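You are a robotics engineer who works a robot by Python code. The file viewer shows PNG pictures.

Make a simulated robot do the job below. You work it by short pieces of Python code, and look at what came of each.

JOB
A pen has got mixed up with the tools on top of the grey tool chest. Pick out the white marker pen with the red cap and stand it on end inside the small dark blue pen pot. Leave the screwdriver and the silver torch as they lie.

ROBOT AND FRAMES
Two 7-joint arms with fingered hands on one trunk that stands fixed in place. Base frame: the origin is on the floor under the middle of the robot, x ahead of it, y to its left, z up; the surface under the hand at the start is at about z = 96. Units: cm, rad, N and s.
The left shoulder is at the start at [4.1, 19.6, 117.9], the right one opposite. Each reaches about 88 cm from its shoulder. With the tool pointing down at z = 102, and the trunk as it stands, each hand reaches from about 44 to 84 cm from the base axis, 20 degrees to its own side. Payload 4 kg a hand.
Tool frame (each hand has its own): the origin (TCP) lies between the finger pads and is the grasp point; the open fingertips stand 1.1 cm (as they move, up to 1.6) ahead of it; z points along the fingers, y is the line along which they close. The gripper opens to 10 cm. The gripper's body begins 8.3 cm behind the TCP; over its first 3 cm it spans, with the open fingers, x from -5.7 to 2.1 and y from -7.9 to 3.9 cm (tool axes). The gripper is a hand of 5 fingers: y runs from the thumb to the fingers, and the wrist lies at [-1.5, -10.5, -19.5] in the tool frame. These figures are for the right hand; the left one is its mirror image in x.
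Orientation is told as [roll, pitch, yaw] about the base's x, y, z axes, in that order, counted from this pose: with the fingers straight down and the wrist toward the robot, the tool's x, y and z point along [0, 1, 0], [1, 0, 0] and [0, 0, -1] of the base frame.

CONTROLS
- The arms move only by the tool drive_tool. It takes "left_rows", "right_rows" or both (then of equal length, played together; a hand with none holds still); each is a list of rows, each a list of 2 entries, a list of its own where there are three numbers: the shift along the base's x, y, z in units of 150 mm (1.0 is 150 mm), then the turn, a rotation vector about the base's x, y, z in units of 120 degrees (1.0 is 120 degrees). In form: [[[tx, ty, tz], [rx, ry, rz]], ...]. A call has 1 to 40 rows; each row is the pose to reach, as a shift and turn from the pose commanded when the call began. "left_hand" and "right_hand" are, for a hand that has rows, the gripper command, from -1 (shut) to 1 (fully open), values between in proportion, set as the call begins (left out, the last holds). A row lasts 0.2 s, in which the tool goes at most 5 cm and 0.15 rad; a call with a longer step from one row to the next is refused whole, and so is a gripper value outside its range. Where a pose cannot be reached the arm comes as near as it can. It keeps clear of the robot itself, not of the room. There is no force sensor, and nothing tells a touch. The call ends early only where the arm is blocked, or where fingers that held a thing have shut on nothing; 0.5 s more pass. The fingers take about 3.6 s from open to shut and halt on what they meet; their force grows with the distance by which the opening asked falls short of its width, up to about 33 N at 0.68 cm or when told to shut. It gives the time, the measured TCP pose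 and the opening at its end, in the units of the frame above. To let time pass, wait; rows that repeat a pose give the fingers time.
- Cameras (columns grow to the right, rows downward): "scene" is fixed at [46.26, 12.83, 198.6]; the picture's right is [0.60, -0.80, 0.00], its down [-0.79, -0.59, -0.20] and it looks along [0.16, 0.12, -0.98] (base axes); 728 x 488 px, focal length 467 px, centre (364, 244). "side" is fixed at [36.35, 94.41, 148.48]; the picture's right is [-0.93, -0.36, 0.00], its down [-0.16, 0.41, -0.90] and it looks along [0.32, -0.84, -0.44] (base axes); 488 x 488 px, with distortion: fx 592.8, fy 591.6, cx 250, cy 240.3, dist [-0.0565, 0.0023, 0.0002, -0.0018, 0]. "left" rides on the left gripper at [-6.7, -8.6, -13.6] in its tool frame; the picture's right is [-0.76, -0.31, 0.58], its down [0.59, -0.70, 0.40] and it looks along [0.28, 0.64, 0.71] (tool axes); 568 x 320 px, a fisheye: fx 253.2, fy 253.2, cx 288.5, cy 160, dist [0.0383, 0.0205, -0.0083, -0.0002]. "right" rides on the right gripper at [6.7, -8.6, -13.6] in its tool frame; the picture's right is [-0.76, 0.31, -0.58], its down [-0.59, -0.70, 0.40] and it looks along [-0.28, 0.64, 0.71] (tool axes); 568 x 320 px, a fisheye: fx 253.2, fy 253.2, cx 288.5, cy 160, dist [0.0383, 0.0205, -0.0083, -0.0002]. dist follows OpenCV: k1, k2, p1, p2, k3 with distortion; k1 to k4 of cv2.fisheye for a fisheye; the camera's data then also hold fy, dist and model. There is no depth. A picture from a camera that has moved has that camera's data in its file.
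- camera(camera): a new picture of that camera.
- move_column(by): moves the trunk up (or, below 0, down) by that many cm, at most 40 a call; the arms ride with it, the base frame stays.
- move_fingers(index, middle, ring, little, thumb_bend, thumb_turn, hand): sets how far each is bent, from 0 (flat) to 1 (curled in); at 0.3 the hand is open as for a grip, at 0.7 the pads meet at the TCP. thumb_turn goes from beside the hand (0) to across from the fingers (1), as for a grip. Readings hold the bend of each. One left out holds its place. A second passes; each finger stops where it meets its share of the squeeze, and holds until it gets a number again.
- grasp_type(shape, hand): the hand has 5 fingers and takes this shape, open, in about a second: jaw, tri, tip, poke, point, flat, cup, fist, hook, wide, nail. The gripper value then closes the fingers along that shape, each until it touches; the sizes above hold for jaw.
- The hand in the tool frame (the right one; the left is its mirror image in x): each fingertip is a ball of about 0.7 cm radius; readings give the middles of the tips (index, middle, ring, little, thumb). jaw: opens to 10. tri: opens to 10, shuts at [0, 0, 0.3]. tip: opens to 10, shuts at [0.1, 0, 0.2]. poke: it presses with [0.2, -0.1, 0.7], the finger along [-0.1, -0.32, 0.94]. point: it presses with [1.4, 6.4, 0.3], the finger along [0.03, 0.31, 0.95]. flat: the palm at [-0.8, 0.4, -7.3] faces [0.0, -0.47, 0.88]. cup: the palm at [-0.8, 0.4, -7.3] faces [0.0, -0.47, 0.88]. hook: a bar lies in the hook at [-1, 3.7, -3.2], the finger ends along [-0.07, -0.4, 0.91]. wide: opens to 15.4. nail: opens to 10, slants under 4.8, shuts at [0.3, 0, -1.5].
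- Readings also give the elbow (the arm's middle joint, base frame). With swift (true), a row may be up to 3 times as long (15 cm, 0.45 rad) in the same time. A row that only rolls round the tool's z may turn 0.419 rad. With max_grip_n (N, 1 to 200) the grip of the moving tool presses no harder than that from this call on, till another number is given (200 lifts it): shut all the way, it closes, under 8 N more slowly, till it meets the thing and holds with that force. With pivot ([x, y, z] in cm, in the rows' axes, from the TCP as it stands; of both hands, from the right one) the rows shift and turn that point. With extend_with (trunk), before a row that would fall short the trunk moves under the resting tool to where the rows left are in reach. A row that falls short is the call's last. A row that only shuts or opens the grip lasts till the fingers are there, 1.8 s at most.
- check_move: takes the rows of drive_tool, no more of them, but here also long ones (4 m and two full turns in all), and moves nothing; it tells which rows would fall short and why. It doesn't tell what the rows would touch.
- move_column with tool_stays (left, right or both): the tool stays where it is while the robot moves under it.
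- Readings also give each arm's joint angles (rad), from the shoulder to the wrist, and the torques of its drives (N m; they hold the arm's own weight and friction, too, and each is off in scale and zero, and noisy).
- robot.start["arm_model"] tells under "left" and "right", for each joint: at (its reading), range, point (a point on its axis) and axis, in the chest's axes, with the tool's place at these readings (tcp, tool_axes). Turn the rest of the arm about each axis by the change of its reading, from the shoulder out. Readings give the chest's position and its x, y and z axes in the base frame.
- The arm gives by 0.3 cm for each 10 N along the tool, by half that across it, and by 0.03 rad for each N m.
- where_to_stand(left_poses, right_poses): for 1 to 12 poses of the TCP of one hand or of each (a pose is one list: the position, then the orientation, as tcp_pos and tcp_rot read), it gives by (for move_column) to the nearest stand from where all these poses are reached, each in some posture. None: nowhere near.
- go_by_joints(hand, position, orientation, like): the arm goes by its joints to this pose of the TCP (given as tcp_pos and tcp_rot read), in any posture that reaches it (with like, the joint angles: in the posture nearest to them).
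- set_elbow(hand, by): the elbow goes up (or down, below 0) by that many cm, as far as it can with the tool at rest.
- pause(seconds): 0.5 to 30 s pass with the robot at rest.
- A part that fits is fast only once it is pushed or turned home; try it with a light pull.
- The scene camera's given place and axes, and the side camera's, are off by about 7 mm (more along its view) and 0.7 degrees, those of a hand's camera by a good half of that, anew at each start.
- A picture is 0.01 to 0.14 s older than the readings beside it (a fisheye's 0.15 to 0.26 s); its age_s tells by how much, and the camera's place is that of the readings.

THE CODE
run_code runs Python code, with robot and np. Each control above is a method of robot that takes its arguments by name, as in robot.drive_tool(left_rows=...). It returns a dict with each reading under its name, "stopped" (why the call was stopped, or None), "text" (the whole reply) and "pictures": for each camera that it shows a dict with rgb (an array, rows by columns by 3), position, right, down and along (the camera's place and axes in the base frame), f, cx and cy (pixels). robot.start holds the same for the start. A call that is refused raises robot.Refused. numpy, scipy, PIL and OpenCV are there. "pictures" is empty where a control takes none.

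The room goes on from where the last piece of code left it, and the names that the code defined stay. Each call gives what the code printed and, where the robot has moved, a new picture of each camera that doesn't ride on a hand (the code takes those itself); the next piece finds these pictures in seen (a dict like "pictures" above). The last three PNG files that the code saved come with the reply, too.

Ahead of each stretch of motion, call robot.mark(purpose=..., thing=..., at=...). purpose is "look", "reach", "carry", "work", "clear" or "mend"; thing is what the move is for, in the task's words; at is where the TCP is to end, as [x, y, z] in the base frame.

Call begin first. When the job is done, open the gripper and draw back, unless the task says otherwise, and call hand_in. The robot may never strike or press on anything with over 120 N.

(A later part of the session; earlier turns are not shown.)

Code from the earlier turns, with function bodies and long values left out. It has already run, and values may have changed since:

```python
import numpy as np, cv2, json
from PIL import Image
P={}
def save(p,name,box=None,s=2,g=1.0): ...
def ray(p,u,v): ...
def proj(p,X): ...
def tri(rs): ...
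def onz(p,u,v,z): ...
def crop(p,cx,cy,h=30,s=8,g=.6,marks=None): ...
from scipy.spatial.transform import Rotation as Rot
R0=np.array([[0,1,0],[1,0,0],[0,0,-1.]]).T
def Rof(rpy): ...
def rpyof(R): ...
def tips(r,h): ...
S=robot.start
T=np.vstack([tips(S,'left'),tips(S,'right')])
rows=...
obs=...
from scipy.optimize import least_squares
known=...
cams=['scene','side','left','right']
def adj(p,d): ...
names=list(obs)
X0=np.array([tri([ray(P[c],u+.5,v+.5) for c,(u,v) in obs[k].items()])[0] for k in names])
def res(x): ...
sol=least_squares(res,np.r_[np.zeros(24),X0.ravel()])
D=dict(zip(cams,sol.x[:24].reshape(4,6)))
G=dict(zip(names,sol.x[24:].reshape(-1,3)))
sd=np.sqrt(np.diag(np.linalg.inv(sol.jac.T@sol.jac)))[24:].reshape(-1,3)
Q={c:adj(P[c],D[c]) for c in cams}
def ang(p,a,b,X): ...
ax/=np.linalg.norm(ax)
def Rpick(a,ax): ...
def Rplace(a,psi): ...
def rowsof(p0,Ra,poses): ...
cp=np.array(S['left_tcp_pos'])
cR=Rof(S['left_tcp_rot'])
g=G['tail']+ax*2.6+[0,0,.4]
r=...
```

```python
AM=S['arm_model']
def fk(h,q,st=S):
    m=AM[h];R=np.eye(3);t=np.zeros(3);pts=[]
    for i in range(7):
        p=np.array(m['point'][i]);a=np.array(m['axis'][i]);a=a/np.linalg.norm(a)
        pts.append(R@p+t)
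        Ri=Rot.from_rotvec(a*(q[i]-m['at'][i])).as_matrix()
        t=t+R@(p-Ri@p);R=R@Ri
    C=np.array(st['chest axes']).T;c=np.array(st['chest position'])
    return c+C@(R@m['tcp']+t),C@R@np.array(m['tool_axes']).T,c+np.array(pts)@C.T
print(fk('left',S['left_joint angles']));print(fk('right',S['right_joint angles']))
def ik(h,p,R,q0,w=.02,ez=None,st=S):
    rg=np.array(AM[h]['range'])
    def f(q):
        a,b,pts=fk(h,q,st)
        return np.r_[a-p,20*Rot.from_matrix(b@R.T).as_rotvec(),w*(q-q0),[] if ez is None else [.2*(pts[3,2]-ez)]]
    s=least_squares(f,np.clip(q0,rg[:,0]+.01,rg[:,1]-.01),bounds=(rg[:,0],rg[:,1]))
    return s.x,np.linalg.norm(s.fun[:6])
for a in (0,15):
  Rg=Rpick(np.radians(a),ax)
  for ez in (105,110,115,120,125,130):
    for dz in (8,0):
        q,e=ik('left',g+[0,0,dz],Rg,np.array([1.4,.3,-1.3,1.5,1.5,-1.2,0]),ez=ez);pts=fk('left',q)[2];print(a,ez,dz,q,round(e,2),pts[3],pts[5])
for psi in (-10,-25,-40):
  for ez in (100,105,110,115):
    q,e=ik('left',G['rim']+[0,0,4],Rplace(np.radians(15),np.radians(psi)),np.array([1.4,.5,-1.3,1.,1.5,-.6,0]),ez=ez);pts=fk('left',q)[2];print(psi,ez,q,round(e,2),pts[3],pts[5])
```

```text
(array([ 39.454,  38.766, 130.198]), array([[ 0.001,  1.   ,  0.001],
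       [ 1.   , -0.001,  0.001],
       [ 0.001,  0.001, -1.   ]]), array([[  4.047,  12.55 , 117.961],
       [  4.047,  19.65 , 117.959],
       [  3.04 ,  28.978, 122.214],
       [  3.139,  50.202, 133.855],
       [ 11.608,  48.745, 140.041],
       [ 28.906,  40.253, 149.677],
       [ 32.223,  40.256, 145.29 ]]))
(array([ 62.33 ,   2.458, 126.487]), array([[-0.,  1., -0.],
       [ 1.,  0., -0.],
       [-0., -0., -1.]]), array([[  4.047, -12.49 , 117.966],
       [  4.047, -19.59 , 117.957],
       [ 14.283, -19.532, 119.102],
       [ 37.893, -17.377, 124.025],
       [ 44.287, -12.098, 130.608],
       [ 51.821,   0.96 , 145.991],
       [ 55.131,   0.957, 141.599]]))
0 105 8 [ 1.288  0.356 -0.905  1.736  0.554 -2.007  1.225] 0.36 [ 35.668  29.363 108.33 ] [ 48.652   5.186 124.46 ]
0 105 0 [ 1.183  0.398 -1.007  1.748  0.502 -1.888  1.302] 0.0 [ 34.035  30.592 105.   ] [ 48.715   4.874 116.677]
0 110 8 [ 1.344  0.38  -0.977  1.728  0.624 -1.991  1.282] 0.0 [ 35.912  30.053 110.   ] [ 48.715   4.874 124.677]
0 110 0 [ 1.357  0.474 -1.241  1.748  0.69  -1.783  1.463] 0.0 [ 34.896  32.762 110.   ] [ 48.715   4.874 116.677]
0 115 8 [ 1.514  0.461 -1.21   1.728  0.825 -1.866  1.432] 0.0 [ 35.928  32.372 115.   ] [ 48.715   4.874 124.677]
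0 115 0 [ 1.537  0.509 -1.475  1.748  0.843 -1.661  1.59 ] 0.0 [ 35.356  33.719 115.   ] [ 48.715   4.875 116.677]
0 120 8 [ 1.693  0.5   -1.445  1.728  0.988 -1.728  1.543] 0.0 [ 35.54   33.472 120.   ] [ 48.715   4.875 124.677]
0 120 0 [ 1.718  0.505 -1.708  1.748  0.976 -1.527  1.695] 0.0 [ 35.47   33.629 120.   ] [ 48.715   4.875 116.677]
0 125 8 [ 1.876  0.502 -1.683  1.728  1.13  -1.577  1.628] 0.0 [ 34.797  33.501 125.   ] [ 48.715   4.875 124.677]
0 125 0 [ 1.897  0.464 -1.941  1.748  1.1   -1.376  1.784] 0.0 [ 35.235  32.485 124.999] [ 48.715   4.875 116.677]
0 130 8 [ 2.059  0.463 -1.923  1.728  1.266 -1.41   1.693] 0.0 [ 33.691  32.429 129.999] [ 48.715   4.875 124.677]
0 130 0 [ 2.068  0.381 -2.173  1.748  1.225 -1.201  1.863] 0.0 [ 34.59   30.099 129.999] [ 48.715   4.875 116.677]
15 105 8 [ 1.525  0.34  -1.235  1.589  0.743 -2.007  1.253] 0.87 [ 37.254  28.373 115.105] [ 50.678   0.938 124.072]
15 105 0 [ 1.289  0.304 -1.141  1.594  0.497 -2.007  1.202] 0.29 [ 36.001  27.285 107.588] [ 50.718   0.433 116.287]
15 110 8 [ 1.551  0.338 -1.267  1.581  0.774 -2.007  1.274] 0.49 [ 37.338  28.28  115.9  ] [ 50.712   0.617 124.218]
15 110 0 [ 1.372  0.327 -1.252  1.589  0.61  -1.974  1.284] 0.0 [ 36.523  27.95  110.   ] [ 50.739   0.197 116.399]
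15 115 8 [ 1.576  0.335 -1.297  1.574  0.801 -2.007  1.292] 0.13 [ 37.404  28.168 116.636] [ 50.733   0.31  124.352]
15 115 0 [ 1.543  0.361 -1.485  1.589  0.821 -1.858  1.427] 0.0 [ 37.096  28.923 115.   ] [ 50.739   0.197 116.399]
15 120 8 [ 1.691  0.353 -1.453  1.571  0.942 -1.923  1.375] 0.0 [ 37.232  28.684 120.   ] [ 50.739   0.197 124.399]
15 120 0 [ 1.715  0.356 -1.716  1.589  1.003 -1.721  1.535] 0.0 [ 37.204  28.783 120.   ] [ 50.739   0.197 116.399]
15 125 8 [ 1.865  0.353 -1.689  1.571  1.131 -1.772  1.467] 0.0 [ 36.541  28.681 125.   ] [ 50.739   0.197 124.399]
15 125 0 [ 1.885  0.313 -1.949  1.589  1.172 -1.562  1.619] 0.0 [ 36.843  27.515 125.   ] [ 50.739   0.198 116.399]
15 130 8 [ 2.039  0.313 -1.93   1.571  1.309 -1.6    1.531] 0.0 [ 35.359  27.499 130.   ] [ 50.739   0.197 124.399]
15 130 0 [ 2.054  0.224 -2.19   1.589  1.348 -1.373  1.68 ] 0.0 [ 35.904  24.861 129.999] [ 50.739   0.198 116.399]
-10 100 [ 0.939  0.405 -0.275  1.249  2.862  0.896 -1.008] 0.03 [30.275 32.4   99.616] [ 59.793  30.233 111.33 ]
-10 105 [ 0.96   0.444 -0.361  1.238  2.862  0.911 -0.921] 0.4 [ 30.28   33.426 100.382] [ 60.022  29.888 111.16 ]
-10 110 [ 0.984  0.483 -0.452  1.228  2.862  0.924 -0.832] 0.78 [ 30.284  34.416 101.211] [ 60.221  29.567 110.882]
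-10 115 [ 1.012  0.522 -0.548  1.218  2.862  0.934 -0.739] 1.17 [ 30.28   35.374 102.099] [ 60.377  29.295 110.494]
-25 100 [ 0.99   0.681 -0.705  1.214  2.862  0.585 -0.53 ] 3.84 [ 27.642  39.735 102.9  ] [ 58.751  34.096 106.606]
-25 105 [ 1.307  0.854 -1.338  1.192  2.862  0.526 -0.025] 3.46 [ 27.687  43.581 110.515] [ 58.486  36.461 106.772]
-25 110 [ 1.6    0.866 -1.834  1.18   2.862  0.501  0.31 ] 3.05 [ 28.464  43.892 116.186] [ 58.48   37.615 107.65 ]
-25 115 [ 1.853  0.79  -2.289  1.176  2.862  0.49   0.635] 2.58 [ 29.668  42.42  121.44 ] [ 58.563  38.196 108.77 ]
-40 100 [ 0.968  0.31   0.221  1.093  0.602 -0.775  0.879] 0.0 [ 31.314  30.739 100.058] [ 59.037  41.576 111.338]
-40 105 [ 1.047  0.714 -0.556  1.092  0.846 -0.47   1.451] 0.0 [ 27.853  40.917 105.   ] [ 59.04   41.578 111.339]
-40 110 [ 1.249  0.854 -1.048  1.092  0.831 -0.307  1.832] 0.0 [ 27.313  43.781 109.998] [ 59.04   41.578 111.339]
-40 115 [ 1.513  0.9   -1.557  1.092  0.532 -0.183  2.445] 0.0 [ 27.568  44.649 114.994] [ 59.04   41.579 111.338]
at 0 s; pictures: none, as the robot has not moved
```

```python
A=np.radians(12)
Rg=Rpick(A,ax)
pre=g+[0,0,7]
qp,e=ik('left',pre,Rg,np.array([1.6,.38,-1.35,1.6,.9,-1.9,1.4]),ez=119);print(qp,e)
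q0=np.array(S['left_joint angles'])
for s in np.linspace(0,1,9):
    p,R,pts=fk('left',q0+(qp-q0)*s);print(p,rpyof(R),pts[3],pts[5])
def path(p0,Ra,p1,Rb,n):
    rv=Rot.from_matrix(Rb@Ra.T).as_rotvec();out=[]
    for i in range(1,n+1):
        t=i/n;s=.5*t+.5*(3*t*t-2*t**3)
        out.append((p0+(p1-p0)*s,Rot.from_rotvec(rv*s).as_matrix()@Ra))
    return out
rp=np.array(S['right_tcp_pos']);rR=Rof(S['right_tcp_rot'])
rt=np.array([60,-27,126.5])
rr=rowsof(rp,rR,path(rp,rR,rt,rR,9))
print(robot.check_move(right_rows=rr)['text'])
q,e=ik('right',rt,rR,np.array(S['right_joint angles']));print(q,e,fk('right',q)[2])
```

```text
[ 1.66   0.382 -1.435  1.61   0.925 -1.891  1.408] 1.6027903146645399e-06
[ 39.454  38.766 130.198] [ 0.001 -0.001 -0.001] [  3.139  50.202 133.855] [ 28.906  40.253 149.677]
[ 40.073  44.487 123.861] [-0.176  0.07   0.196] [  3.456  52.895 126.981] [ 30.133  47.491 143.485]
[ 42.162  45.867 116.374] [-0.302  0.196  0.308] [  6.089  53.955 120.397] [ 33.504  50.698 136.24 ]
[ 45.542  43.124 109.481] [-0.36   0.329  0.352] [ 10.717  53.321 115.004] [ 38.712  49.424 129.645]
[ 49.432  37.207 104.378] [-0.342  0.429  0.362] [ 16.697  51.04  111.508] [ 44.625  43.883 125.   ]
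[ 52.974  29.489 101.501] [-0.248  0.467  0.372] [ 23.171  47.265 110.302] [ 49.719  34.909 122.784]
[ 55.685  21.377 100.701] [-0.098  0.415  0.395] [ 29.225  42.237 111.413] [ 52.65   23.793 122.561]
[ 57.585  13.94  101.648] [0.066 0.259 0.414] [ 34.034  36.259 114.513] [ 52.764  12.044 123.237]
[ 58.966   7.682 104.184] [0.209 0.    0.408] [ 36.996  29.664 119.   ] [ 50.338   1.125 123.561]
every row is in reach
right fingertips at the last pose, as now bent (base frame): [[65.4, -26.4, 126.5], [65.7, -28.1, 126.1], [65.7, -29.8, 126.5], [65.3, -31.3, 128.6], [54.1, -27.0, 126.2]]
[ 1.609  0.574 -0.516  1.416  0.848 -2.007  0.366] 1.7767629219626595e-05 [[  4.047 -12.49  117.966]
 [  4.045 -19.59  117.957]
 [ 12.695 -25.177 117.683]
 [ 33.754 -36.961 119.669]
 [ 40.412 -35.493 127.768]
 [ 49.482 -28.477 146.001]
 [ 52.793 -28.486 141.609]]
at 0 s; pictures: scene, side
```

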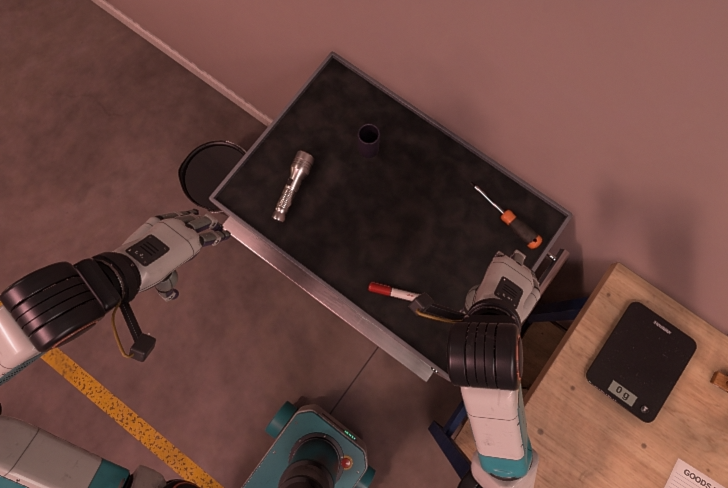

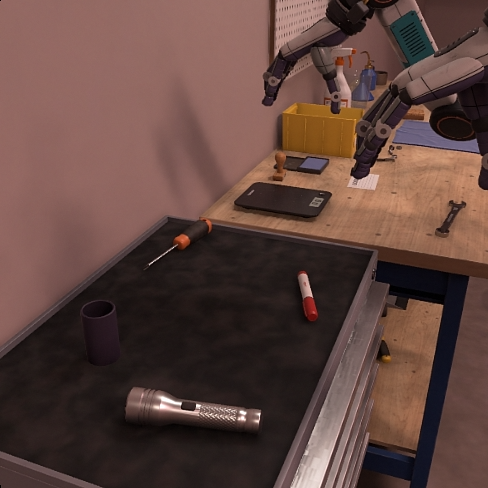

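```python
box=np.array([[x,y,z] for x in(-2.4,5.8) for y in(-6.8,6.7) for z in (1.1,)])
for wp,ez in (([58,9,112],122),([58,9,112],128),([55,15,113],126),([55,15,113],131)):
    qp,e=ik('left',np.array(wp),Rg,np.array([1.6,.38,-1.35,1.6,.9,-1.9,1.4]),ez=ez);print(wp,ez,qp,e)
    for s in np.linspace(0,1,9):
        p,R,pts=fk('left',q0+(qp-q0)*s);print('  ',p,rpyof(R),(p+box@R.T)[:,2].min().round(1))
# could rows alone do it by another route?
for wp in ([55,38,125],[60,30,120],[50,20,130],[62,40,115]):
    print(wp,robot.check_move(left_rows=rowsof(cp,cR,[(np.array(wp),cR),(g+[0,10,10],Rg)]))['text'][:200])
```

```text
[58, 9, 112] 122 [ 1.744  0.394 -1.32   1.604  0.975 -2.007  1.316] 0.0080128676399916
   [ 39.454  38.766 130.198] [ 0.001 -0.001 -0.001] 129.1
   [ 39.654  44.382 124.649] [-0.171  0.06   0.184] 122.2
   [ 41.499  45.858 118.059] [-0.299  0.173  0.285] 114.2
   [ 44.816  43.414 112.143] [-0.365  0.295  0.318] 107.2
   [ 48.794  37.921 108.073] [-0.356  0.39   0.318] 102.7
   [ 52.501  30.619 106.266] [-0.27   0.43   0.322] 101.1
   [ 55.325  22.782 106.554] [-0.121  0.388  0.348] 102.4
   [ 57.114  15.404 108.552] [0.053 0.246 0.384] 105.7
   [ 58.003   9.001 111.996] [ 0.209 -0.     0.408] 110.4
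[58, 9, 112] 128 [ 1.957  0.415 -1.61   1.604  1.201 -1.82   1.421] 7.487189837660937e-06
   [ 39.454  38.766 130.198] [ 0.001 -0.001 -0.001] 129.1
   [ 39.759  43.938 124.583] [-0.209  0.061  0.184] 121.9
   [ 41.937  44.604 118.079] [-0.37  0.18  0.27] 113.8
   [ 45.584  41.108 112.511] [-0.458  0.308  0.28 ] 107.1
   [ 49.592  34.593 108.937] [-0.46   0.408  0.257] 103.0
   [ 52.912  26.679 107.459] [-0.366  0.453  0.251] 101.7
   [ 55.149  19.033 107.62 ] [-0.19   0.413  0.289] 102.9
   [ 56.642  12.943 109.06 ] [0.02  0.265 0.352] 106.2
   [ 58.   9. 112.] [ 0.209 -0.     0.408] 110.4
[55, 15, 113] 126 [ 1.903  0.602 -1.486  1.789  1.158 -1.913  1.377] 9.729500978932187e-06
   [ 39.454  38.766 130.198] [ 0.001 -0.001 -0.001] 129.1
   [ 39.183  43.57  124.973] [-0.162  0.059  0.174] 122.6
   [ 40.511  44.589 119.076] [-0.286  0.162  0.268] 115.3
   [ 43.217  42.183 113.943] [-0.353  0.269  0.298] 109.2
   [ 46.528  37.242 110.473] [-0.349  0.351  0.296] 105.3
   [ 49.619  30.958 108.891] [-0.272  0.384  0.299] 104.0
   [ 52.016  24.558 108.954] [-0.131  0.347  0.324] 104.9
   [ 53.718  19.044 110.343] [0.042 0.221 0.368] 107.7
   [ 55.  15. 113.] [ 0.209 -0.     0.408] 111.4
[55, 15, 113] 131 [ 2.106  0.594 -1.749  1.789  1.306 -1.742  1.439] 1.56963822344798e-05
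   [ 39.454  38.766 130.198] [ 0.001 -0.001 -0.001] 129.1
   [ 39.328  43.314 124.874] [-0.193  0.056  0.174] 122.3
   [ 41.01   43.681 118.96 ] [-0.344  0.16   0.256] 114.9
   [ 44.071  40.333 114.034] [-0.43   0.271  0.264] 108.9
   [ 47.468  34.421 110.921] [-0.435  0.356  0.241] 105.4
   [ 50.265  27.507 109.588] [-0.351  0.392  0.233] 104.2
   [ 52.169  21.202 109.558] [-0.188  0.358  0.266] 105.2
   [ 53.557  16.801 110.564] [0.015 0.231 0.334] 107.9
   [ 55.  15. 113.] [ 0.209 -0.     0.408] 111.4
[55, 38, 125] every row is in reach
left fingertips at the last pose, as now bent (base frame): [[64.2, 19.4, 107.1], [63.6, 21.0, 107.0], [63.1, 22.5, 107.8], [62.2, 23.3, 110.1], [53.5, 15.5, 106.9]]
[60, 30, 120] every row is in reach
left fingertips at the last pose, as now bent (base frame): [[64.2, 19.4, 107.1], [63.6, 21.0, 107.0], [63.1, 22.5, 107.8], [62.2, 23.3, 110.1], [53.5, 15.5, 106.9]]
[50, 20, 130] every row is in reach
left fingertips at the last pose, as now bent (base frame): [[64.2, 19.4, 107.1], [63.6, 21.0, 107.0], [63.1, 22.5, 107.8], [62.2, 23.3, 110.1], [53.5, 15.5, 106.9]]
[62, 40, 115] every row is in reach
left fingertips at the last pose, as now bent (base frame): [[64.2, 19.4, 107.1], [63.6, 21.0, 107.0], [63.1, 22.5, 107.8], [62.2, 23.3, 110.1], [53.5, 15.5, 106.9]]
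at 0 s; pictures: scene, side
```

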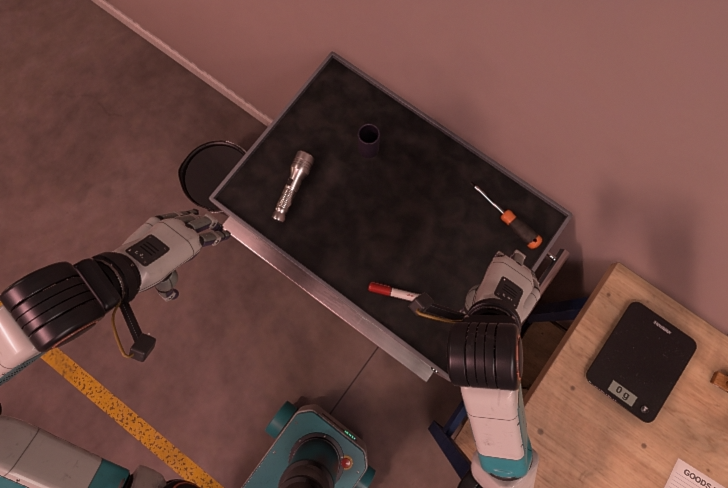

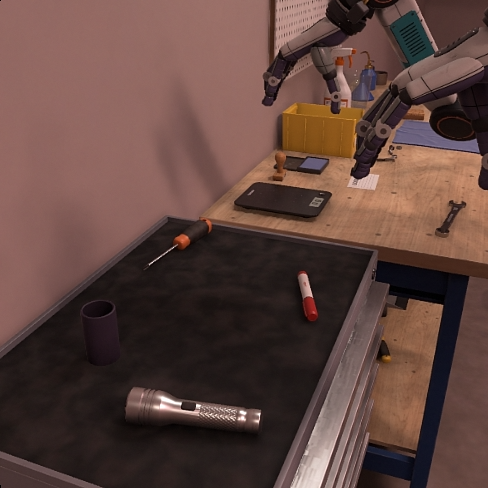

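```python
def bez(ps,n,ease=.5):
    ps=np.array(ps,float)
    def B(t):
        q=ps.copy()
        while len(q)>1:q=q[:-1]*(1-t)+q[1:]*t
        return q[0]
    ts=np.linspace(0,1,400);pts=np.array([B(t) for t in ts]);L=np.r_[0,np.cumsum(np.linalg.norm(np.diff(pts,axis=0),axis=1))]
    t=np.arange(1,n+1)/n;s=(1-ease)*t+ease*(3*t*t-2*t**3)
    return [B(np.interp(x*L[-1],L,ts)) for x in s],s
def slerp(Ra,Rb,s): return Rot.from_rotvec(Rot.from_matrix(Rb@Ra.T).as_rotvec()*np.clip(s,0,1)).as_matrix()@Ra
pre=g+[0,0,6]
ps,ss=bez([cp,[56,14,130],pre+[0,0,12],pre],18)
app=[(p,slerp(cR,Rg,s)) for p,s in zip(ps,ss)]
rpath=path(rp,rR,rt,rR,10);rpath+= [rpath[-1]]*8
print(robot.check_move(left_rows=rowsof(cp,cR,app),right_rows=rowsof(rp,rR,rpath))['text'])
for psi in (-15,-30,-40,-50):
    Rp=Rplace(A,np.radians(psi))
    top=G['rim']+[0,0,13.5]
    ps,ss=bez([g+[0,0,4],g+[0,0,16],top+[-10,-12,2],top],12)
    car=[(p,slerp(Rg,Rp,s)) for p,s in zip(ps,ss)]
    full=app+[(g,Rg),(g+[0,0,4],Rg)]+car+[(G['rim']+[0,0,8],Rp),(G['rim']+[0,0,3.3],Rp)]
    rf=rpath+[rpath[-1]]*(len(full)-len(rpath))
    print(psi,robot.check_move(left_rows=rowsof(cp,cR,full),right_rows=rowsof(rp,rR,rf))['text'])
```

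```text
left hand would fall short: row 12, 13, 14, 15, 16, 17, 18 (row 12: joint 2 at its end (1 is at the shoulder); short by 2.4 cm and 0.017 rad; another posture of the arm reaches the last pose; with extend_with the robot looks for a place from which the rows are in reach)
left fingertips at the last pose, as now bent (base frame): [[64.2, 9.4, 103.1], [63.6, 11.0, 103.0], [63.1, 12.5, 103.8], [62.2, 13.3, 106.1], [53.5, 5.5, 102.9]]
right fingertips at the last pose, as now bent (base frame): [[65.4, -26.4, 126.5], [65.7, -28.1, 126.1], [65.7, -29.8, 126.5], [65.3, -31.3, 128.6], [54.1, -27.0, 126.2]]
-15 left hand would fall short: row 12, 13, 14, 15, 16, 17, 18, 19, 20, 21, 22, 23, 32, 33, 34 (row 12: joint 2 at its end (1 is at the shoulder); short by 2.4 cm and 0.017 rad; another posture of the arm reaches the last pose; with extend_with the robot looks for a place from which the rows are in reach)
left fingertips at the last pose, as now bent (base frame): [[82.0, 42.6, 107.6], [82.1, 42.8, 105.9], [81.4, 43.1, 104.3], [78.9, 43.2, 103.3], [79.2, 31.6, 107.0]]
right fingertips at the last pose, as now bent (base frame): [[65.4, -26.4, 126.5], [65.7, -28.1, 126.1], [65.7, -29.8, 126.5], [65.3, -31.3, 128.6], [54.1, -27.0, 126.2]]
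-30 left hand would fall short: row 12, 13, 14, 15, 16, 17, 18, 19, 20, 21, 22, 23, 33, 34 (row 12: joint 2 at its end (1 is at the shoulder); short by 2.4 cm and 0.017 rad; another posture of the arm reaches the last pose; with extend_with the robot looks for a place from which the rows are in reach)
left fingertips at the last pose, as now bent (base frame): [[83.3, 42.0, 107.6], [83.4, 42.2, 105.9], [82.8, 42.6, 104.3], [80.5, 43.4, 103.3], [77.8, 32.2, 107.0]]
right fingertips at the last pose, as now bent (base frame): [[65.4, -26.4, 126.5], [65.7, -28.1, 126.1], [65.7, -29.8, 126.5], [65.3, -31.3, 128.6], [54.1, -27.0, 126.2]]
-40 left hand would fall short: row 12, 13, 14, 15, 16, 17, 18, 19, 20, 21, 22, 33, 34 (row 12: joint 2 at its end (1 is at the shoulder); short by 2.4 cm and 0.017 rad; another posture of the arm reaches the last pose; with extend_with the robot looks for a place from which the rows are in reach)
left fingertips at the last pose, as now bent (base frame): [[84.1, 41.5, 107.6], [84.2, 41.6, 105.9], [83.7, 42.1, 104.3], [81.6, 43.3, 103.3], [76.9, 32.7, 107.0]]
right fingertips at the last pose, as now bent (base frame): [[65.4, -26.4, 126.5], [65.7, -28.1, 126.1], [65.7, -29.8, 126.5], [65.3, -31.3, 128.6], [54.1, -27.0, 126.2]]
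-50 left hand would fall short: row 12, 13, 14, 15, 16, 17, 18, 19, 20, 21, 22, 32, 33, 34 (row 12: joint 2 at its end (1 is at the shoulder); short by 2.4 cm and 0.017 rad; another posture of the arm reaches the last pose; with extend_with the robot looks for a place from which the rows are in reach)
left fingertips at the last pose, as now bent (base frame): [[84.7, 40.8, 107.6], [84.9, 40.9, 105.9], [84.5, 41.5, 104.3], [82.6, 43.0, 103.3], [76.2, 33.4, 107.0]]
right fingertips at the last pose, as now bent (base frame): [[65.4, -26.4, 126.5], [65.7, -28.1, 126.1], [65.7, -29.8, 126.5], [65.3, -31.3, 128.6], [54.1, -27.0, 126.2]]
at 0 s; pictures: scene, side
```

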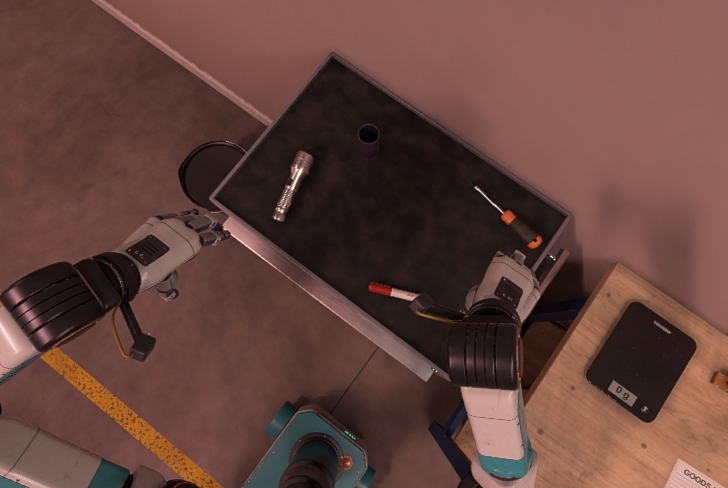

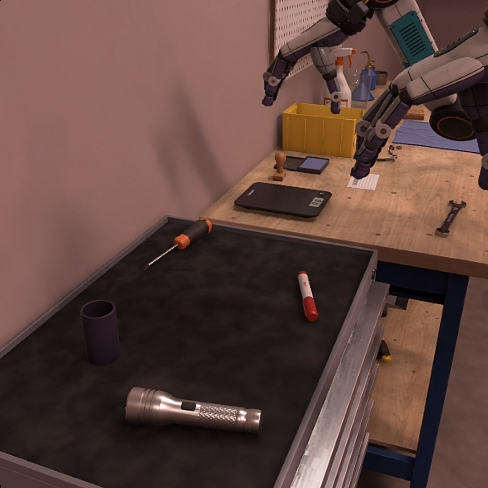

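```python
robot.mark(purpose='clear',thing='right hand out of the way of the marker pen',at=rt.tolist())
r=robot.drive_tool(right_rows=rr);print(r['stopped'],r['right_tcp_pos'])
wp=np.array([56.5,12,113.])
qp,e=ik('left',wp,Rg,np.array([1.6,.38,-1.35,1.6,.9,-1.9,1.4]),ez=125);print(qp,e)
robot.mark(purpose='reach',thing='white marker pen with the red cap',at=g.tolist())
r=robot.grasp_type(shape='tri',hand='left')
r=robot.go_by_joints(hand='left',position=wp.tolist(),orientation=rpyof(Rg).tolist(),like=qp.tolist());print(r['text'])
def cam(c):
    rr_=robot.camera(camera=c);return rr_['pictures'][c],rr_
L1,r1=cam('left');Rt1,_=cam('right')
save(L1,'l.png',g=.7);save(Rt1,'r.png',g=.7)
```

```text
None [59.78, -27.02, 126.45]
[ 1.852  0.502 -1.43   1.695  1.104 -1.948  1.361] 5.390429829859467e-06
time_s: 7.0
left_tcp_pos: [56.6, 12.08, 112.86]
left_tcp_rot: [0.213, -0.001, 0.409]
left_finger_gap: 9.97
left_shape: tri
left_bend: [0.31, 0.3, 0.94, 0.96, 0.29, 0.98]
left_fingertips: [[-0.91, 5.45, 0.06], [0.9, 5.7, 0.45], [2.26, -1.74, -4.11], [3.32, -1.45, -4.98], [0.02, -5.79, 0.34]]
left_joint angles: [1.888, 0.504, -1.478, 1.696, 1.134, -1.922, 1.377]
left_joint torques: [20.61, 1.29, 6.13, -1.72, -0.72, 0.12, -0.08]
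left_elbow: [34.36, 33.58, 126.05]
right_tcp_pos: [59.8, -27.01, 126.42]
right_tcp_rot: [-0.001, 0.002, 0.0]
right_finger_gap: 9.99
right_shape: jaw
right_bend: [0.3, 0.3, 0.3, 0.3, 0.3, 0.98]
right_fingertips: [[0.62, 5.48, 0.01], [-1.08, 5.66, 0.45], [-2.78, 5.76, 0.05], [-4.24, 5.34, -2.07], [-0.01, -5.75, 0.27]]
right_joint angles: [1.799, 0.75, -0.923, 1.422, 1.171, -1.799, 0.511]
right_joint torques: [18.55, -1.62, 6.56, 1.33, -0.32, 0.68, 0.06]
right_elbow: [30.17, -41.2, 124.33]
trunk travel left (down, up): [-37.8, 36.9]
chest position: [2.11, 0.03, 118.09]
chest axes: [[0.9975, 0.0001, -0.0701], [-0.0001, 1.0, 0.0], [0.0701, 0.0, 0.9975]]
at 7 s; pictures: scene, side, l.png, r.png
```

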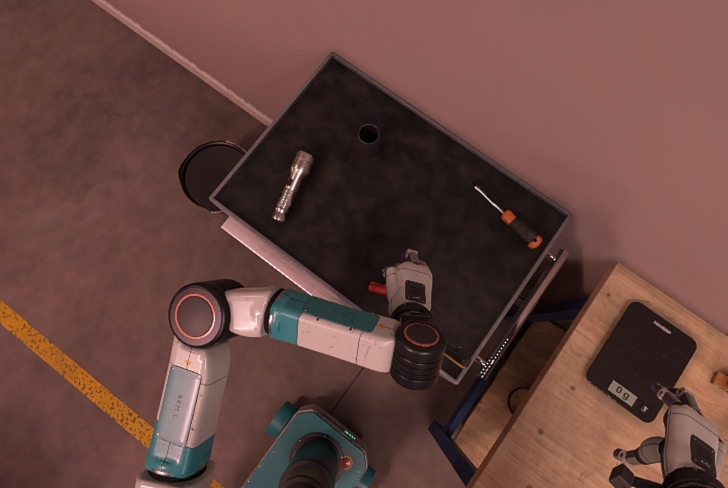

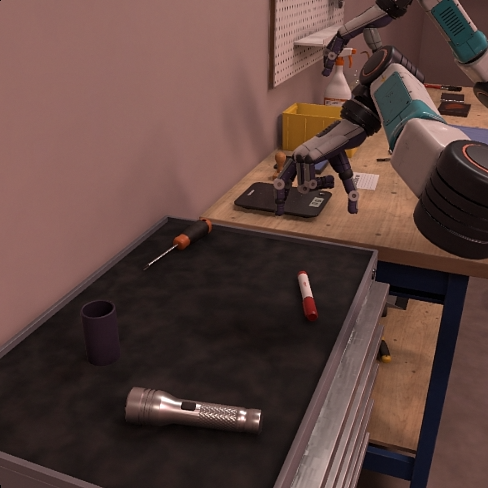

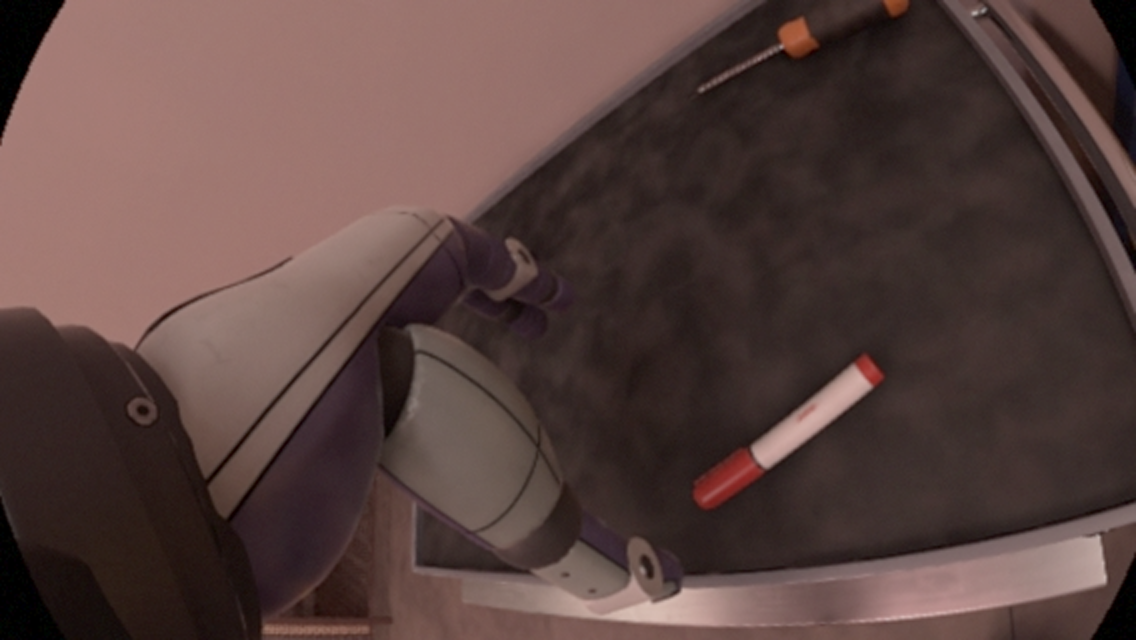

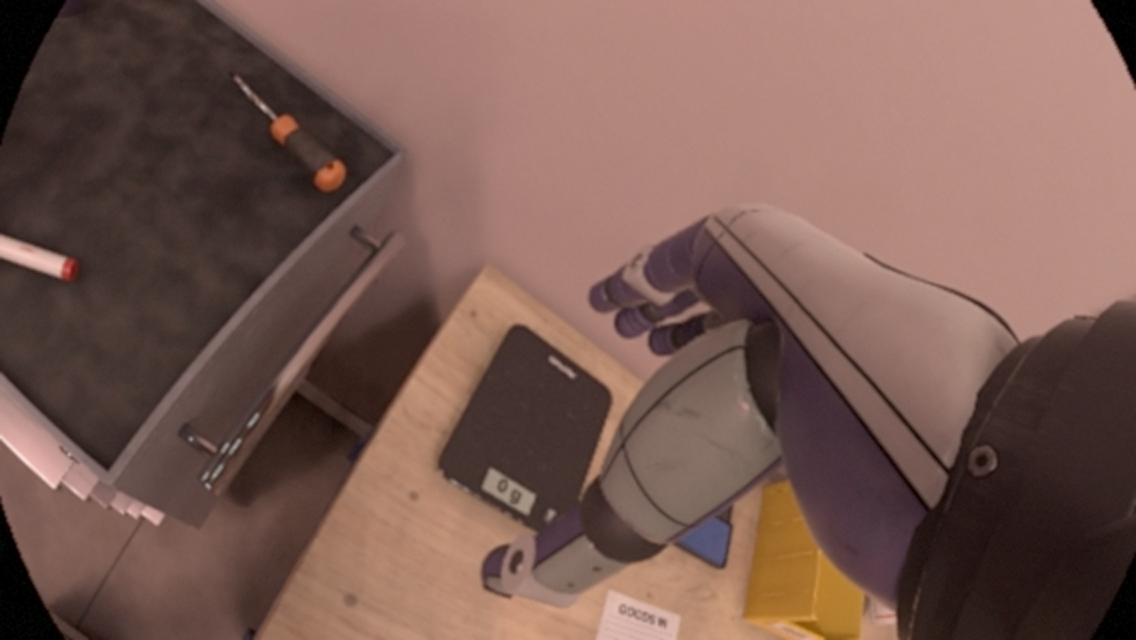

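```python
Sd1=seen['side'];Sc1=seen['scene']
T1=tips(r1,'left')
pp=np.array([G[k] for k in('cap','mid','tail','or','c1','c2','c3')])
qa=adj(L1,D['left']);qb=adj(Rt1,D['right'])
Image.fromarray(np.vstack([np.hstack([crop(L1,395,215,60,5,marks=proj(qa,pp)),crop(Sd1,315,195,50,6,marks=proj(Q['side'],T1))]),
np.hstack([crop(Rt1,32,133,15,10,marks=proj(qb,pp)),crop(Rt1,142,65,15,10,marks=proj(qb,pp)),crop(Rt1,55,240,15,10,marks=proj(qb,pp)),crop(Rt1,200,77,15,10,marks=proj(qb,pp))]),
np.hstack([crop(L1,399,19,15,10,marks=proj(qa,pp)),crop(L1,207,286,15,10,marks=proj(qa,pp)),crop(Sc1,456,382,15,10,marks=proj(Q['scene'],pp)),crop(L1,272,154,15,10,.4,marks=proj(qa,T1))])])).save('a.png')
cp=wp.copy();cR=Rg.copy()
for psi in (-15,-25,-35,-45,-55):
    Rp=Rplace(A,np.radians(psi))
    top=G['rim']+[0,0,13.5]
    ps,ss=bez([g+[0,0,4],g+[0,0,16],top+[-10,-12,2],top],12)
    car=[(p,slerp(Rg,Rp,s)) for p,s in zip(ps,ss)]
    full=[(pre,Rg),(g,Rg),(g+[0,0,4],Rg)]+car+[(G['rim']+[0,0,8],Rp),(G['rim']+[0,0,3.3],Rp)]
    print(psi,robot.check_move(left_rows=rowsof(cp,cR,full))['text'])
```

```text
Traceback (most recent call last):
  File "code11", line 3, in <module>
    T1=tips(r1,'left')
  File "code3", line 6, in tips
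    def tips(r,h): return np.array(r[h+'_tcp_pos'])+np.array(r[h+'_fingertips'])@Rof(r[h+'_tcp_rot']).T
                                   ~^^^^^^^^^^^^^^
KeyError: 'left_tcp_pos'
at 7 s; pictures: none, as the robot has not moved
```

```python
r1=r
T1=tips(r1,'left')
pp=np.array([G[k] for k in('cap','mid','tail','or','c1','c2','c3')])
qa=adj(L1,D['left']);qb=adj(Rt1,D['right'])
Image.fromarray(np.vstack([np.hstack([crop(L1,395,215,60,5,marks=proj(qa,pp)),crop(Sd1,315,195,50,6,marks=proj(Q['side'],T1))]),
np.hstack([crop(Rt1,32,133,15,10,marks=proj(qb,pp)),crop(Rt1,142,65,15,10,marks=proj(qb,pp)),crop(Rt1,55,240,15,10,marks=proj(qb,pp)),crop(Rt1,200,77,15,10,marks=proj(qb,pp))]),
np.hstack([crop(L1,399,19,15,10,marks=proj(qa,pp)),crop(L1,207,286,15,10,marks=proj(qa,pp)),crop(Sc1,456,382,15,10,marks=proj(Q['scene'],pp)),crop(L1,272,154,15,10,.4,marks=proj(qa,T1))])])).save('a.png')
cp=wp.copy();cR=Rg.copy()
for psi in (-15,-25,-35,-45,-55):
    Rp=Rplace(A,np.radians(psi))
    top=G['rim']+[0,0,13.5]
    ps,ss=bez([g+[0,0,4],g+[0,0,16],top+[-10,-12,2],top],12)
    car=[(p,slerp(Rg,Rp,s)) for p,s in zip(ps,ss)]
    full=[(pre,Rg),(g,Rg),(g+[0,0,4],Rg)]+car+[(G['rim']+[0,0,8],Rp),(G['rim']+[0,0,3.3],Rp)]
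    print(psi,robot.check_move(left_rows=rowsof(cp,cR,full))['text'])
```

```text
-15 every row is in reach
left fingertips at the last pose, as now bent (base frame): [[82.1, 42.6, 107.9], [82.2, 42.7, 106.1], [75.7, 36.8, 105.6], [74.8, 37.3, 104.8], [79.3, 31.6, 107.0]]
-25 every row is in reach
left fingertips at the last pose, as now bent (base frame): [[83.0, 42.2, 107.9], [83.1, 42.4, 106.1], [75.7, 37.6, 105.6], [74.9, 38.2, 104.8], [78.3, 31.9, 107.0]]
-35 every row is in reach
left fingertips at the last pose, as now bent (base frame): [[83.8, 41.7, 107.9], [84.0, 41.8, 106.1], [75.9, 38.5, 105.6], [75.2, 39.2, 104.8], [77.4, 32.4, 107.0]]
-45 every row is in reach
left fingertips at the last pose, as now bent (base frame): [[84.5, 41.0, 107.9], [84.7, 41.2, 106.1], [76.1, 39.3, 105.6], [75.6, 40.1, 104.8], [76.6, 33.0, 107.0]]
-55 every row is in reach
left fingertips at the last pose, as now bent (base frame): [[85.1, 40.3, 107.9], [85.3, 40.4, 106.1], [76.6, 40.0, 105.6], [76.1, 40.9, 104.8], [75.9, 33.7, 107.0]]
at 7 s; pictures: scene, side, a.png
```

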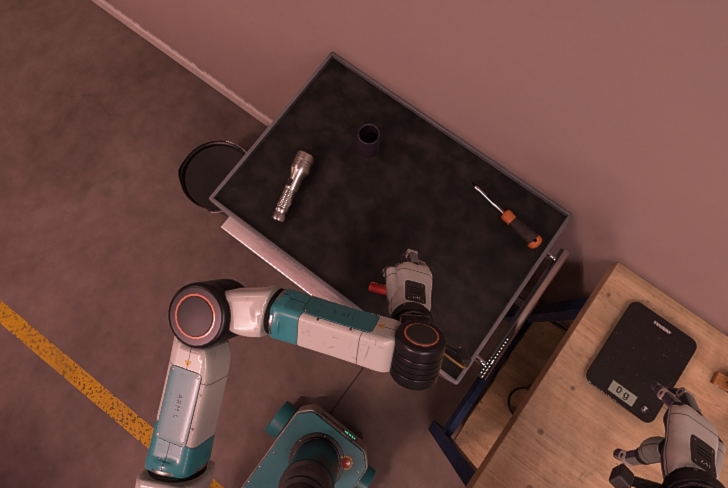

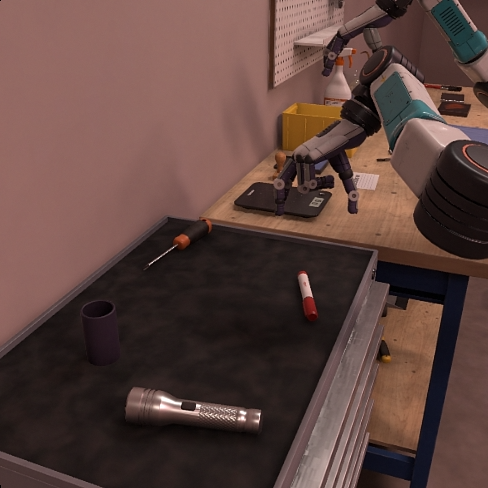

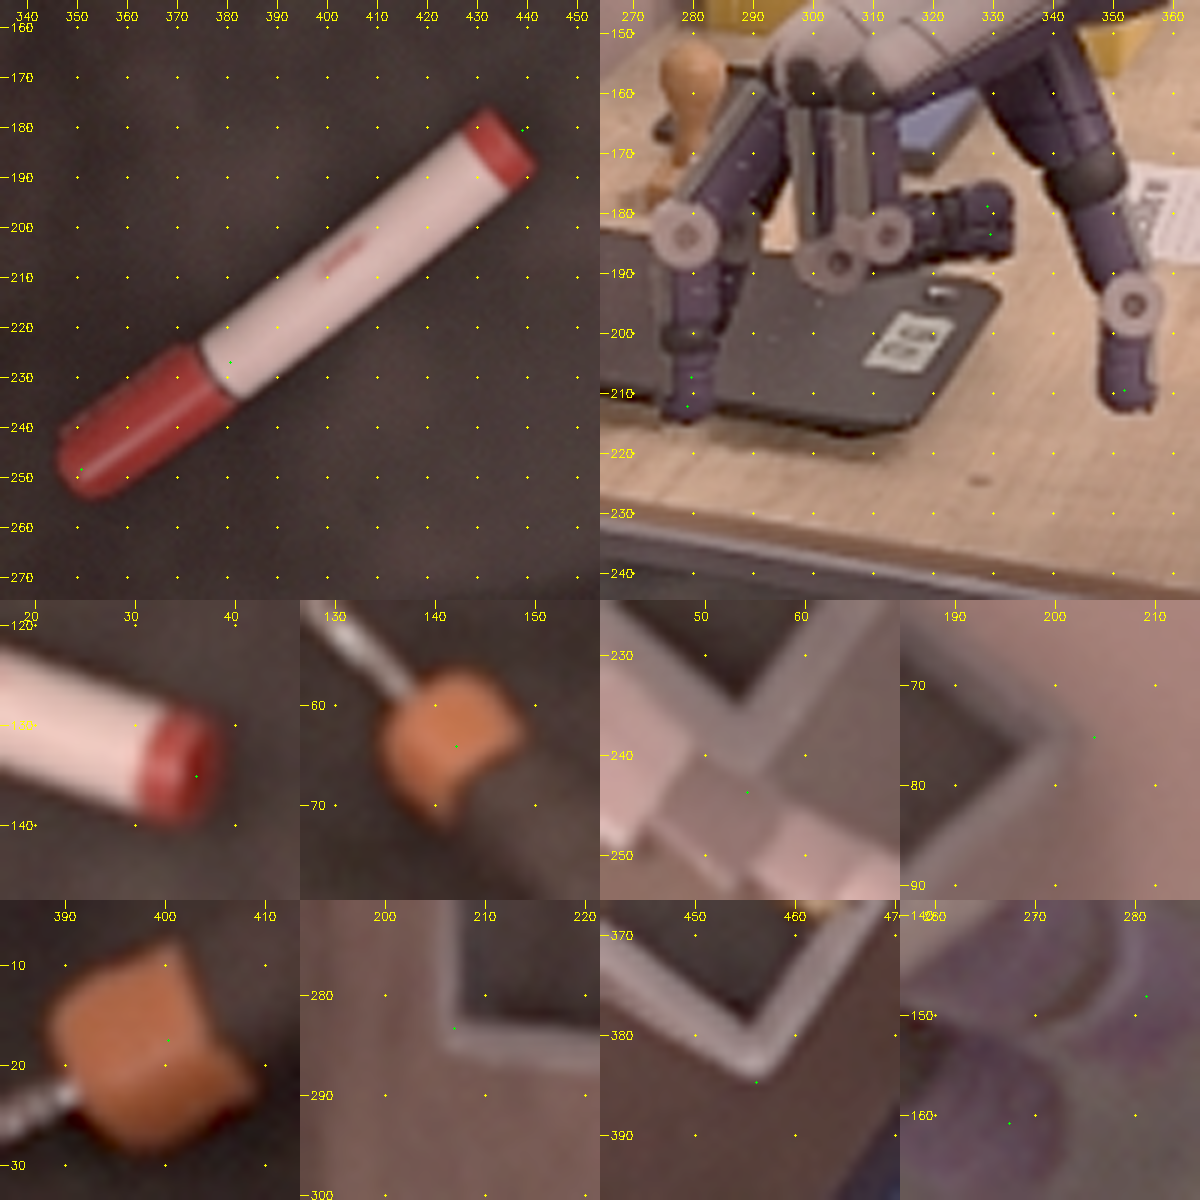

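```python
V={c:(c,P[c]) for c in cams};V['L1']=('left',L1);V['R1']=('right',Rt1)
obs['tail'].update(L1=(437,182),R1=(36,134.3));obs['mid'].update(L1=(378.3,228.8));obs['cap'].update(L1=(350.5,248.5))
obs['or'].update(L1=(398,18.5),R1=(141.5,64));obs['c2'].update(R1=(54,242.3),scene=(456.2,384.8));obs['c1'].update(R1=(202.7,75.3));obs['c3'].update(L1=(205.3,285.5))
known+=[('side',T1[4],(352,209),1.),('side',T1[1],(279,211.3),1.5)]
def BA():
    global D,G,Q
    names=list(obs)
    X0=np.array([tri([ray(V[c][1],u+.5,v+.5) for c,(u,v) in obs[k].items()])[0] for k in names])
    hv=[v for v in V if V[v][0] in('left','right')];n0=24+6*len(hv)
    def mk(x):
        Dd=dict(zip(cams,x[:24].reshape(4,6)));E=dict(zip(hv,x[24:n0].reshape(-1,6)))
        return Dd,E,{v:adj(p,Dd[c]+E.get(v,0)) for v,(c,p) in V.items()}
    def res(x):
        Dd,E,Qq=mk(x);X=x[n0:].reshape(-1,3);r=[]
        for i,c in enumerate(cams):
            s=1 if i<2 else .55
            r+=list(Dd[c][:3]/(np.array([.45,.45,.7])*s))+list(Dd[c][3:]/(.008*s))
        for e in E.values(): r+=list(e[:3]/.06)+list(e[3:]/.0015)
        for k,Xk in zip(names,X):
            for c,uv in obs[k].items(): r+=list((proj(Qq[c],Xk)[0]-uv)/(1. if k in('base','mid','tail','cap') else .6))
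        for c,Xk,uv,s in known: r+=list((proj(Qq[c],Xk)[0]-uv)/s)
        g=dict(zip(names,X))
        r+=[(g['c1'][2]-g['c2'][2])/.1,(g['c1'][2]-g['c3'][2])/.1,(g['cap'][2]-g['tail'][2]-.1)/.1]+list((g['rim'][:2]-g['base'][:2])/.05)
        return np.array(r)
    sol=least_squares(res,np.r_[np.zeros(n0),X0.ravel()])
    D,E,Q=mk(sol.x);G=dict(zip(names,sol.x[n0:].reshape(-1,3)))
    sd=np.sqrt(np.diag(np.linalg.inv(sol.jac.T@sol.jac)))[n0:].reshape(-1,3)
    print(sol.cost,D)
    for k,s in zip(names,sd):print(k,G[k],s)
BA()
```

```text
18.794377639623995 {'scene': array([-0.481,  0.234,  0.497, -0.01 ,  0.002, -0.002]), 'side': array([-0.033,  0.089, -0.355, -0.001,  0.005, -0.004]), 'left': array([-0.034, -0.04 , -0.401,  0.002,  0.002,  0.004]), 'right': array([-0.062,  0.16 , -0.501,  0.005, -0.003, -0.003])}
rim [ 80.309  37.331 103.921] [0.153 0.122 0.171]
base [80.321 37.342 95.84 ] [0.158 0.127 0.229]
cap [54.526 17.938 96.999] [0.115 0.122 0.161]
mid [56.441 13.572 96.921] [0.116 0.12  0.19 ]
tail [59.94   5.448 96.915] [0.12  0.125 0.165]
c1 [94.503 -8.827 97.056] [0.203 0.16  0.164]
c2 [48.951 -8.957 97.018] [0.116 0.144 0.157]
c3 [48.821 58.399 97.105] [0.158 0.185 0.178]
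or [85.303  2.464 97.53 ] [0.165 0.123 0.175]
btn [62.472 45.748 99.411] [0.141 0.157 0.217]
at 7 s; pictures: none, as the robot has not moved
```

```python
ax=G['cap']-G['tail'];ax[2]=0;ax/=np.linalg.norm(ax)
A=np.radians(10);Rg=Rpick(A,ax)
g=G['tail']+ax*2.7;g[2]=97.4
def go(poses,**k):
    global cp,cR,r
    r=robot.drive_tool(left_rows=rowsof(cp,cR,poses),**k)
    cp,cR=np.array(poses[-1][0]),poses[-1][1]
    print('stopped',r['stopped'],'cmd',cp,rpyof(cR))
    for n in ('tcp_pos','tcp_rot','finger_gap','bend','fingertips','joint angles','joint torques'):print(n,r['left_'+n])
    return r
pre=g+[0,0,3]
ps,ss=bez([cp,pre+[0,0,6],pre],10)
robot.mark(purpose='reach',thing='white marker pen with the red cap',at=g.tolist())
go([(p,slerp(cR,Rg,s)) for p,s in zip(ps,ss)],left_hand=-0.25)
r2=r;L2,_=cam('left');Sd2,_=cam('side');Rt2,_=cam('right')
T2=tips(r,'left');print(T2)
pp=np.array([G[k] for k in('cap','mid','tail')]);mk=np.vstack([pp,T2])
save(L2,'l.png',g=.7)
Image.fromarray(np.hstack([crop(L2,340,205,75,5,marks=proj(adj(L2,D['left']),mk)),crop(Sd2,303,275,50,8,marks=proj(Q['side'],mk))[:750]])).save('a.png')
```

```text
stopped None cmd [ 58.866   7.925 100.4  ] [0.175 0.    0.409]
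tcp_pos [58.85, 7.98, 100.33]
tcp_rot [0.173, 0.004, 0.41]
finger_gap 3.51
bend [0.55, 0.55, 0.93, 0.95, 0.56, 1.0]
fingertips [[-0.89, 2.55, 0.38], [0.88, 2.57, 0.39], [2.35, -1.64, -4.05], [3.33, -1.58, -4.81], [0.06, -2.71, 0.36]]
joint angles [1.775, 0.417, -1.689, 1.655, 1.052, -1.688, 1.564]
joint torques [21.3, 0.68, 6.89, -0.82, -0.85, 0.07, -0.04]
[[ 61.51    8.252  99.792]
 [ 60.834   9.861 100.087]
 [ 56.717   8.817 104.731]
 [ 56.443   9.608 105.648]
 [ 56.315   7.01   99.997]]
at 10 s; pictures: scene, side, l.png, a.png
```

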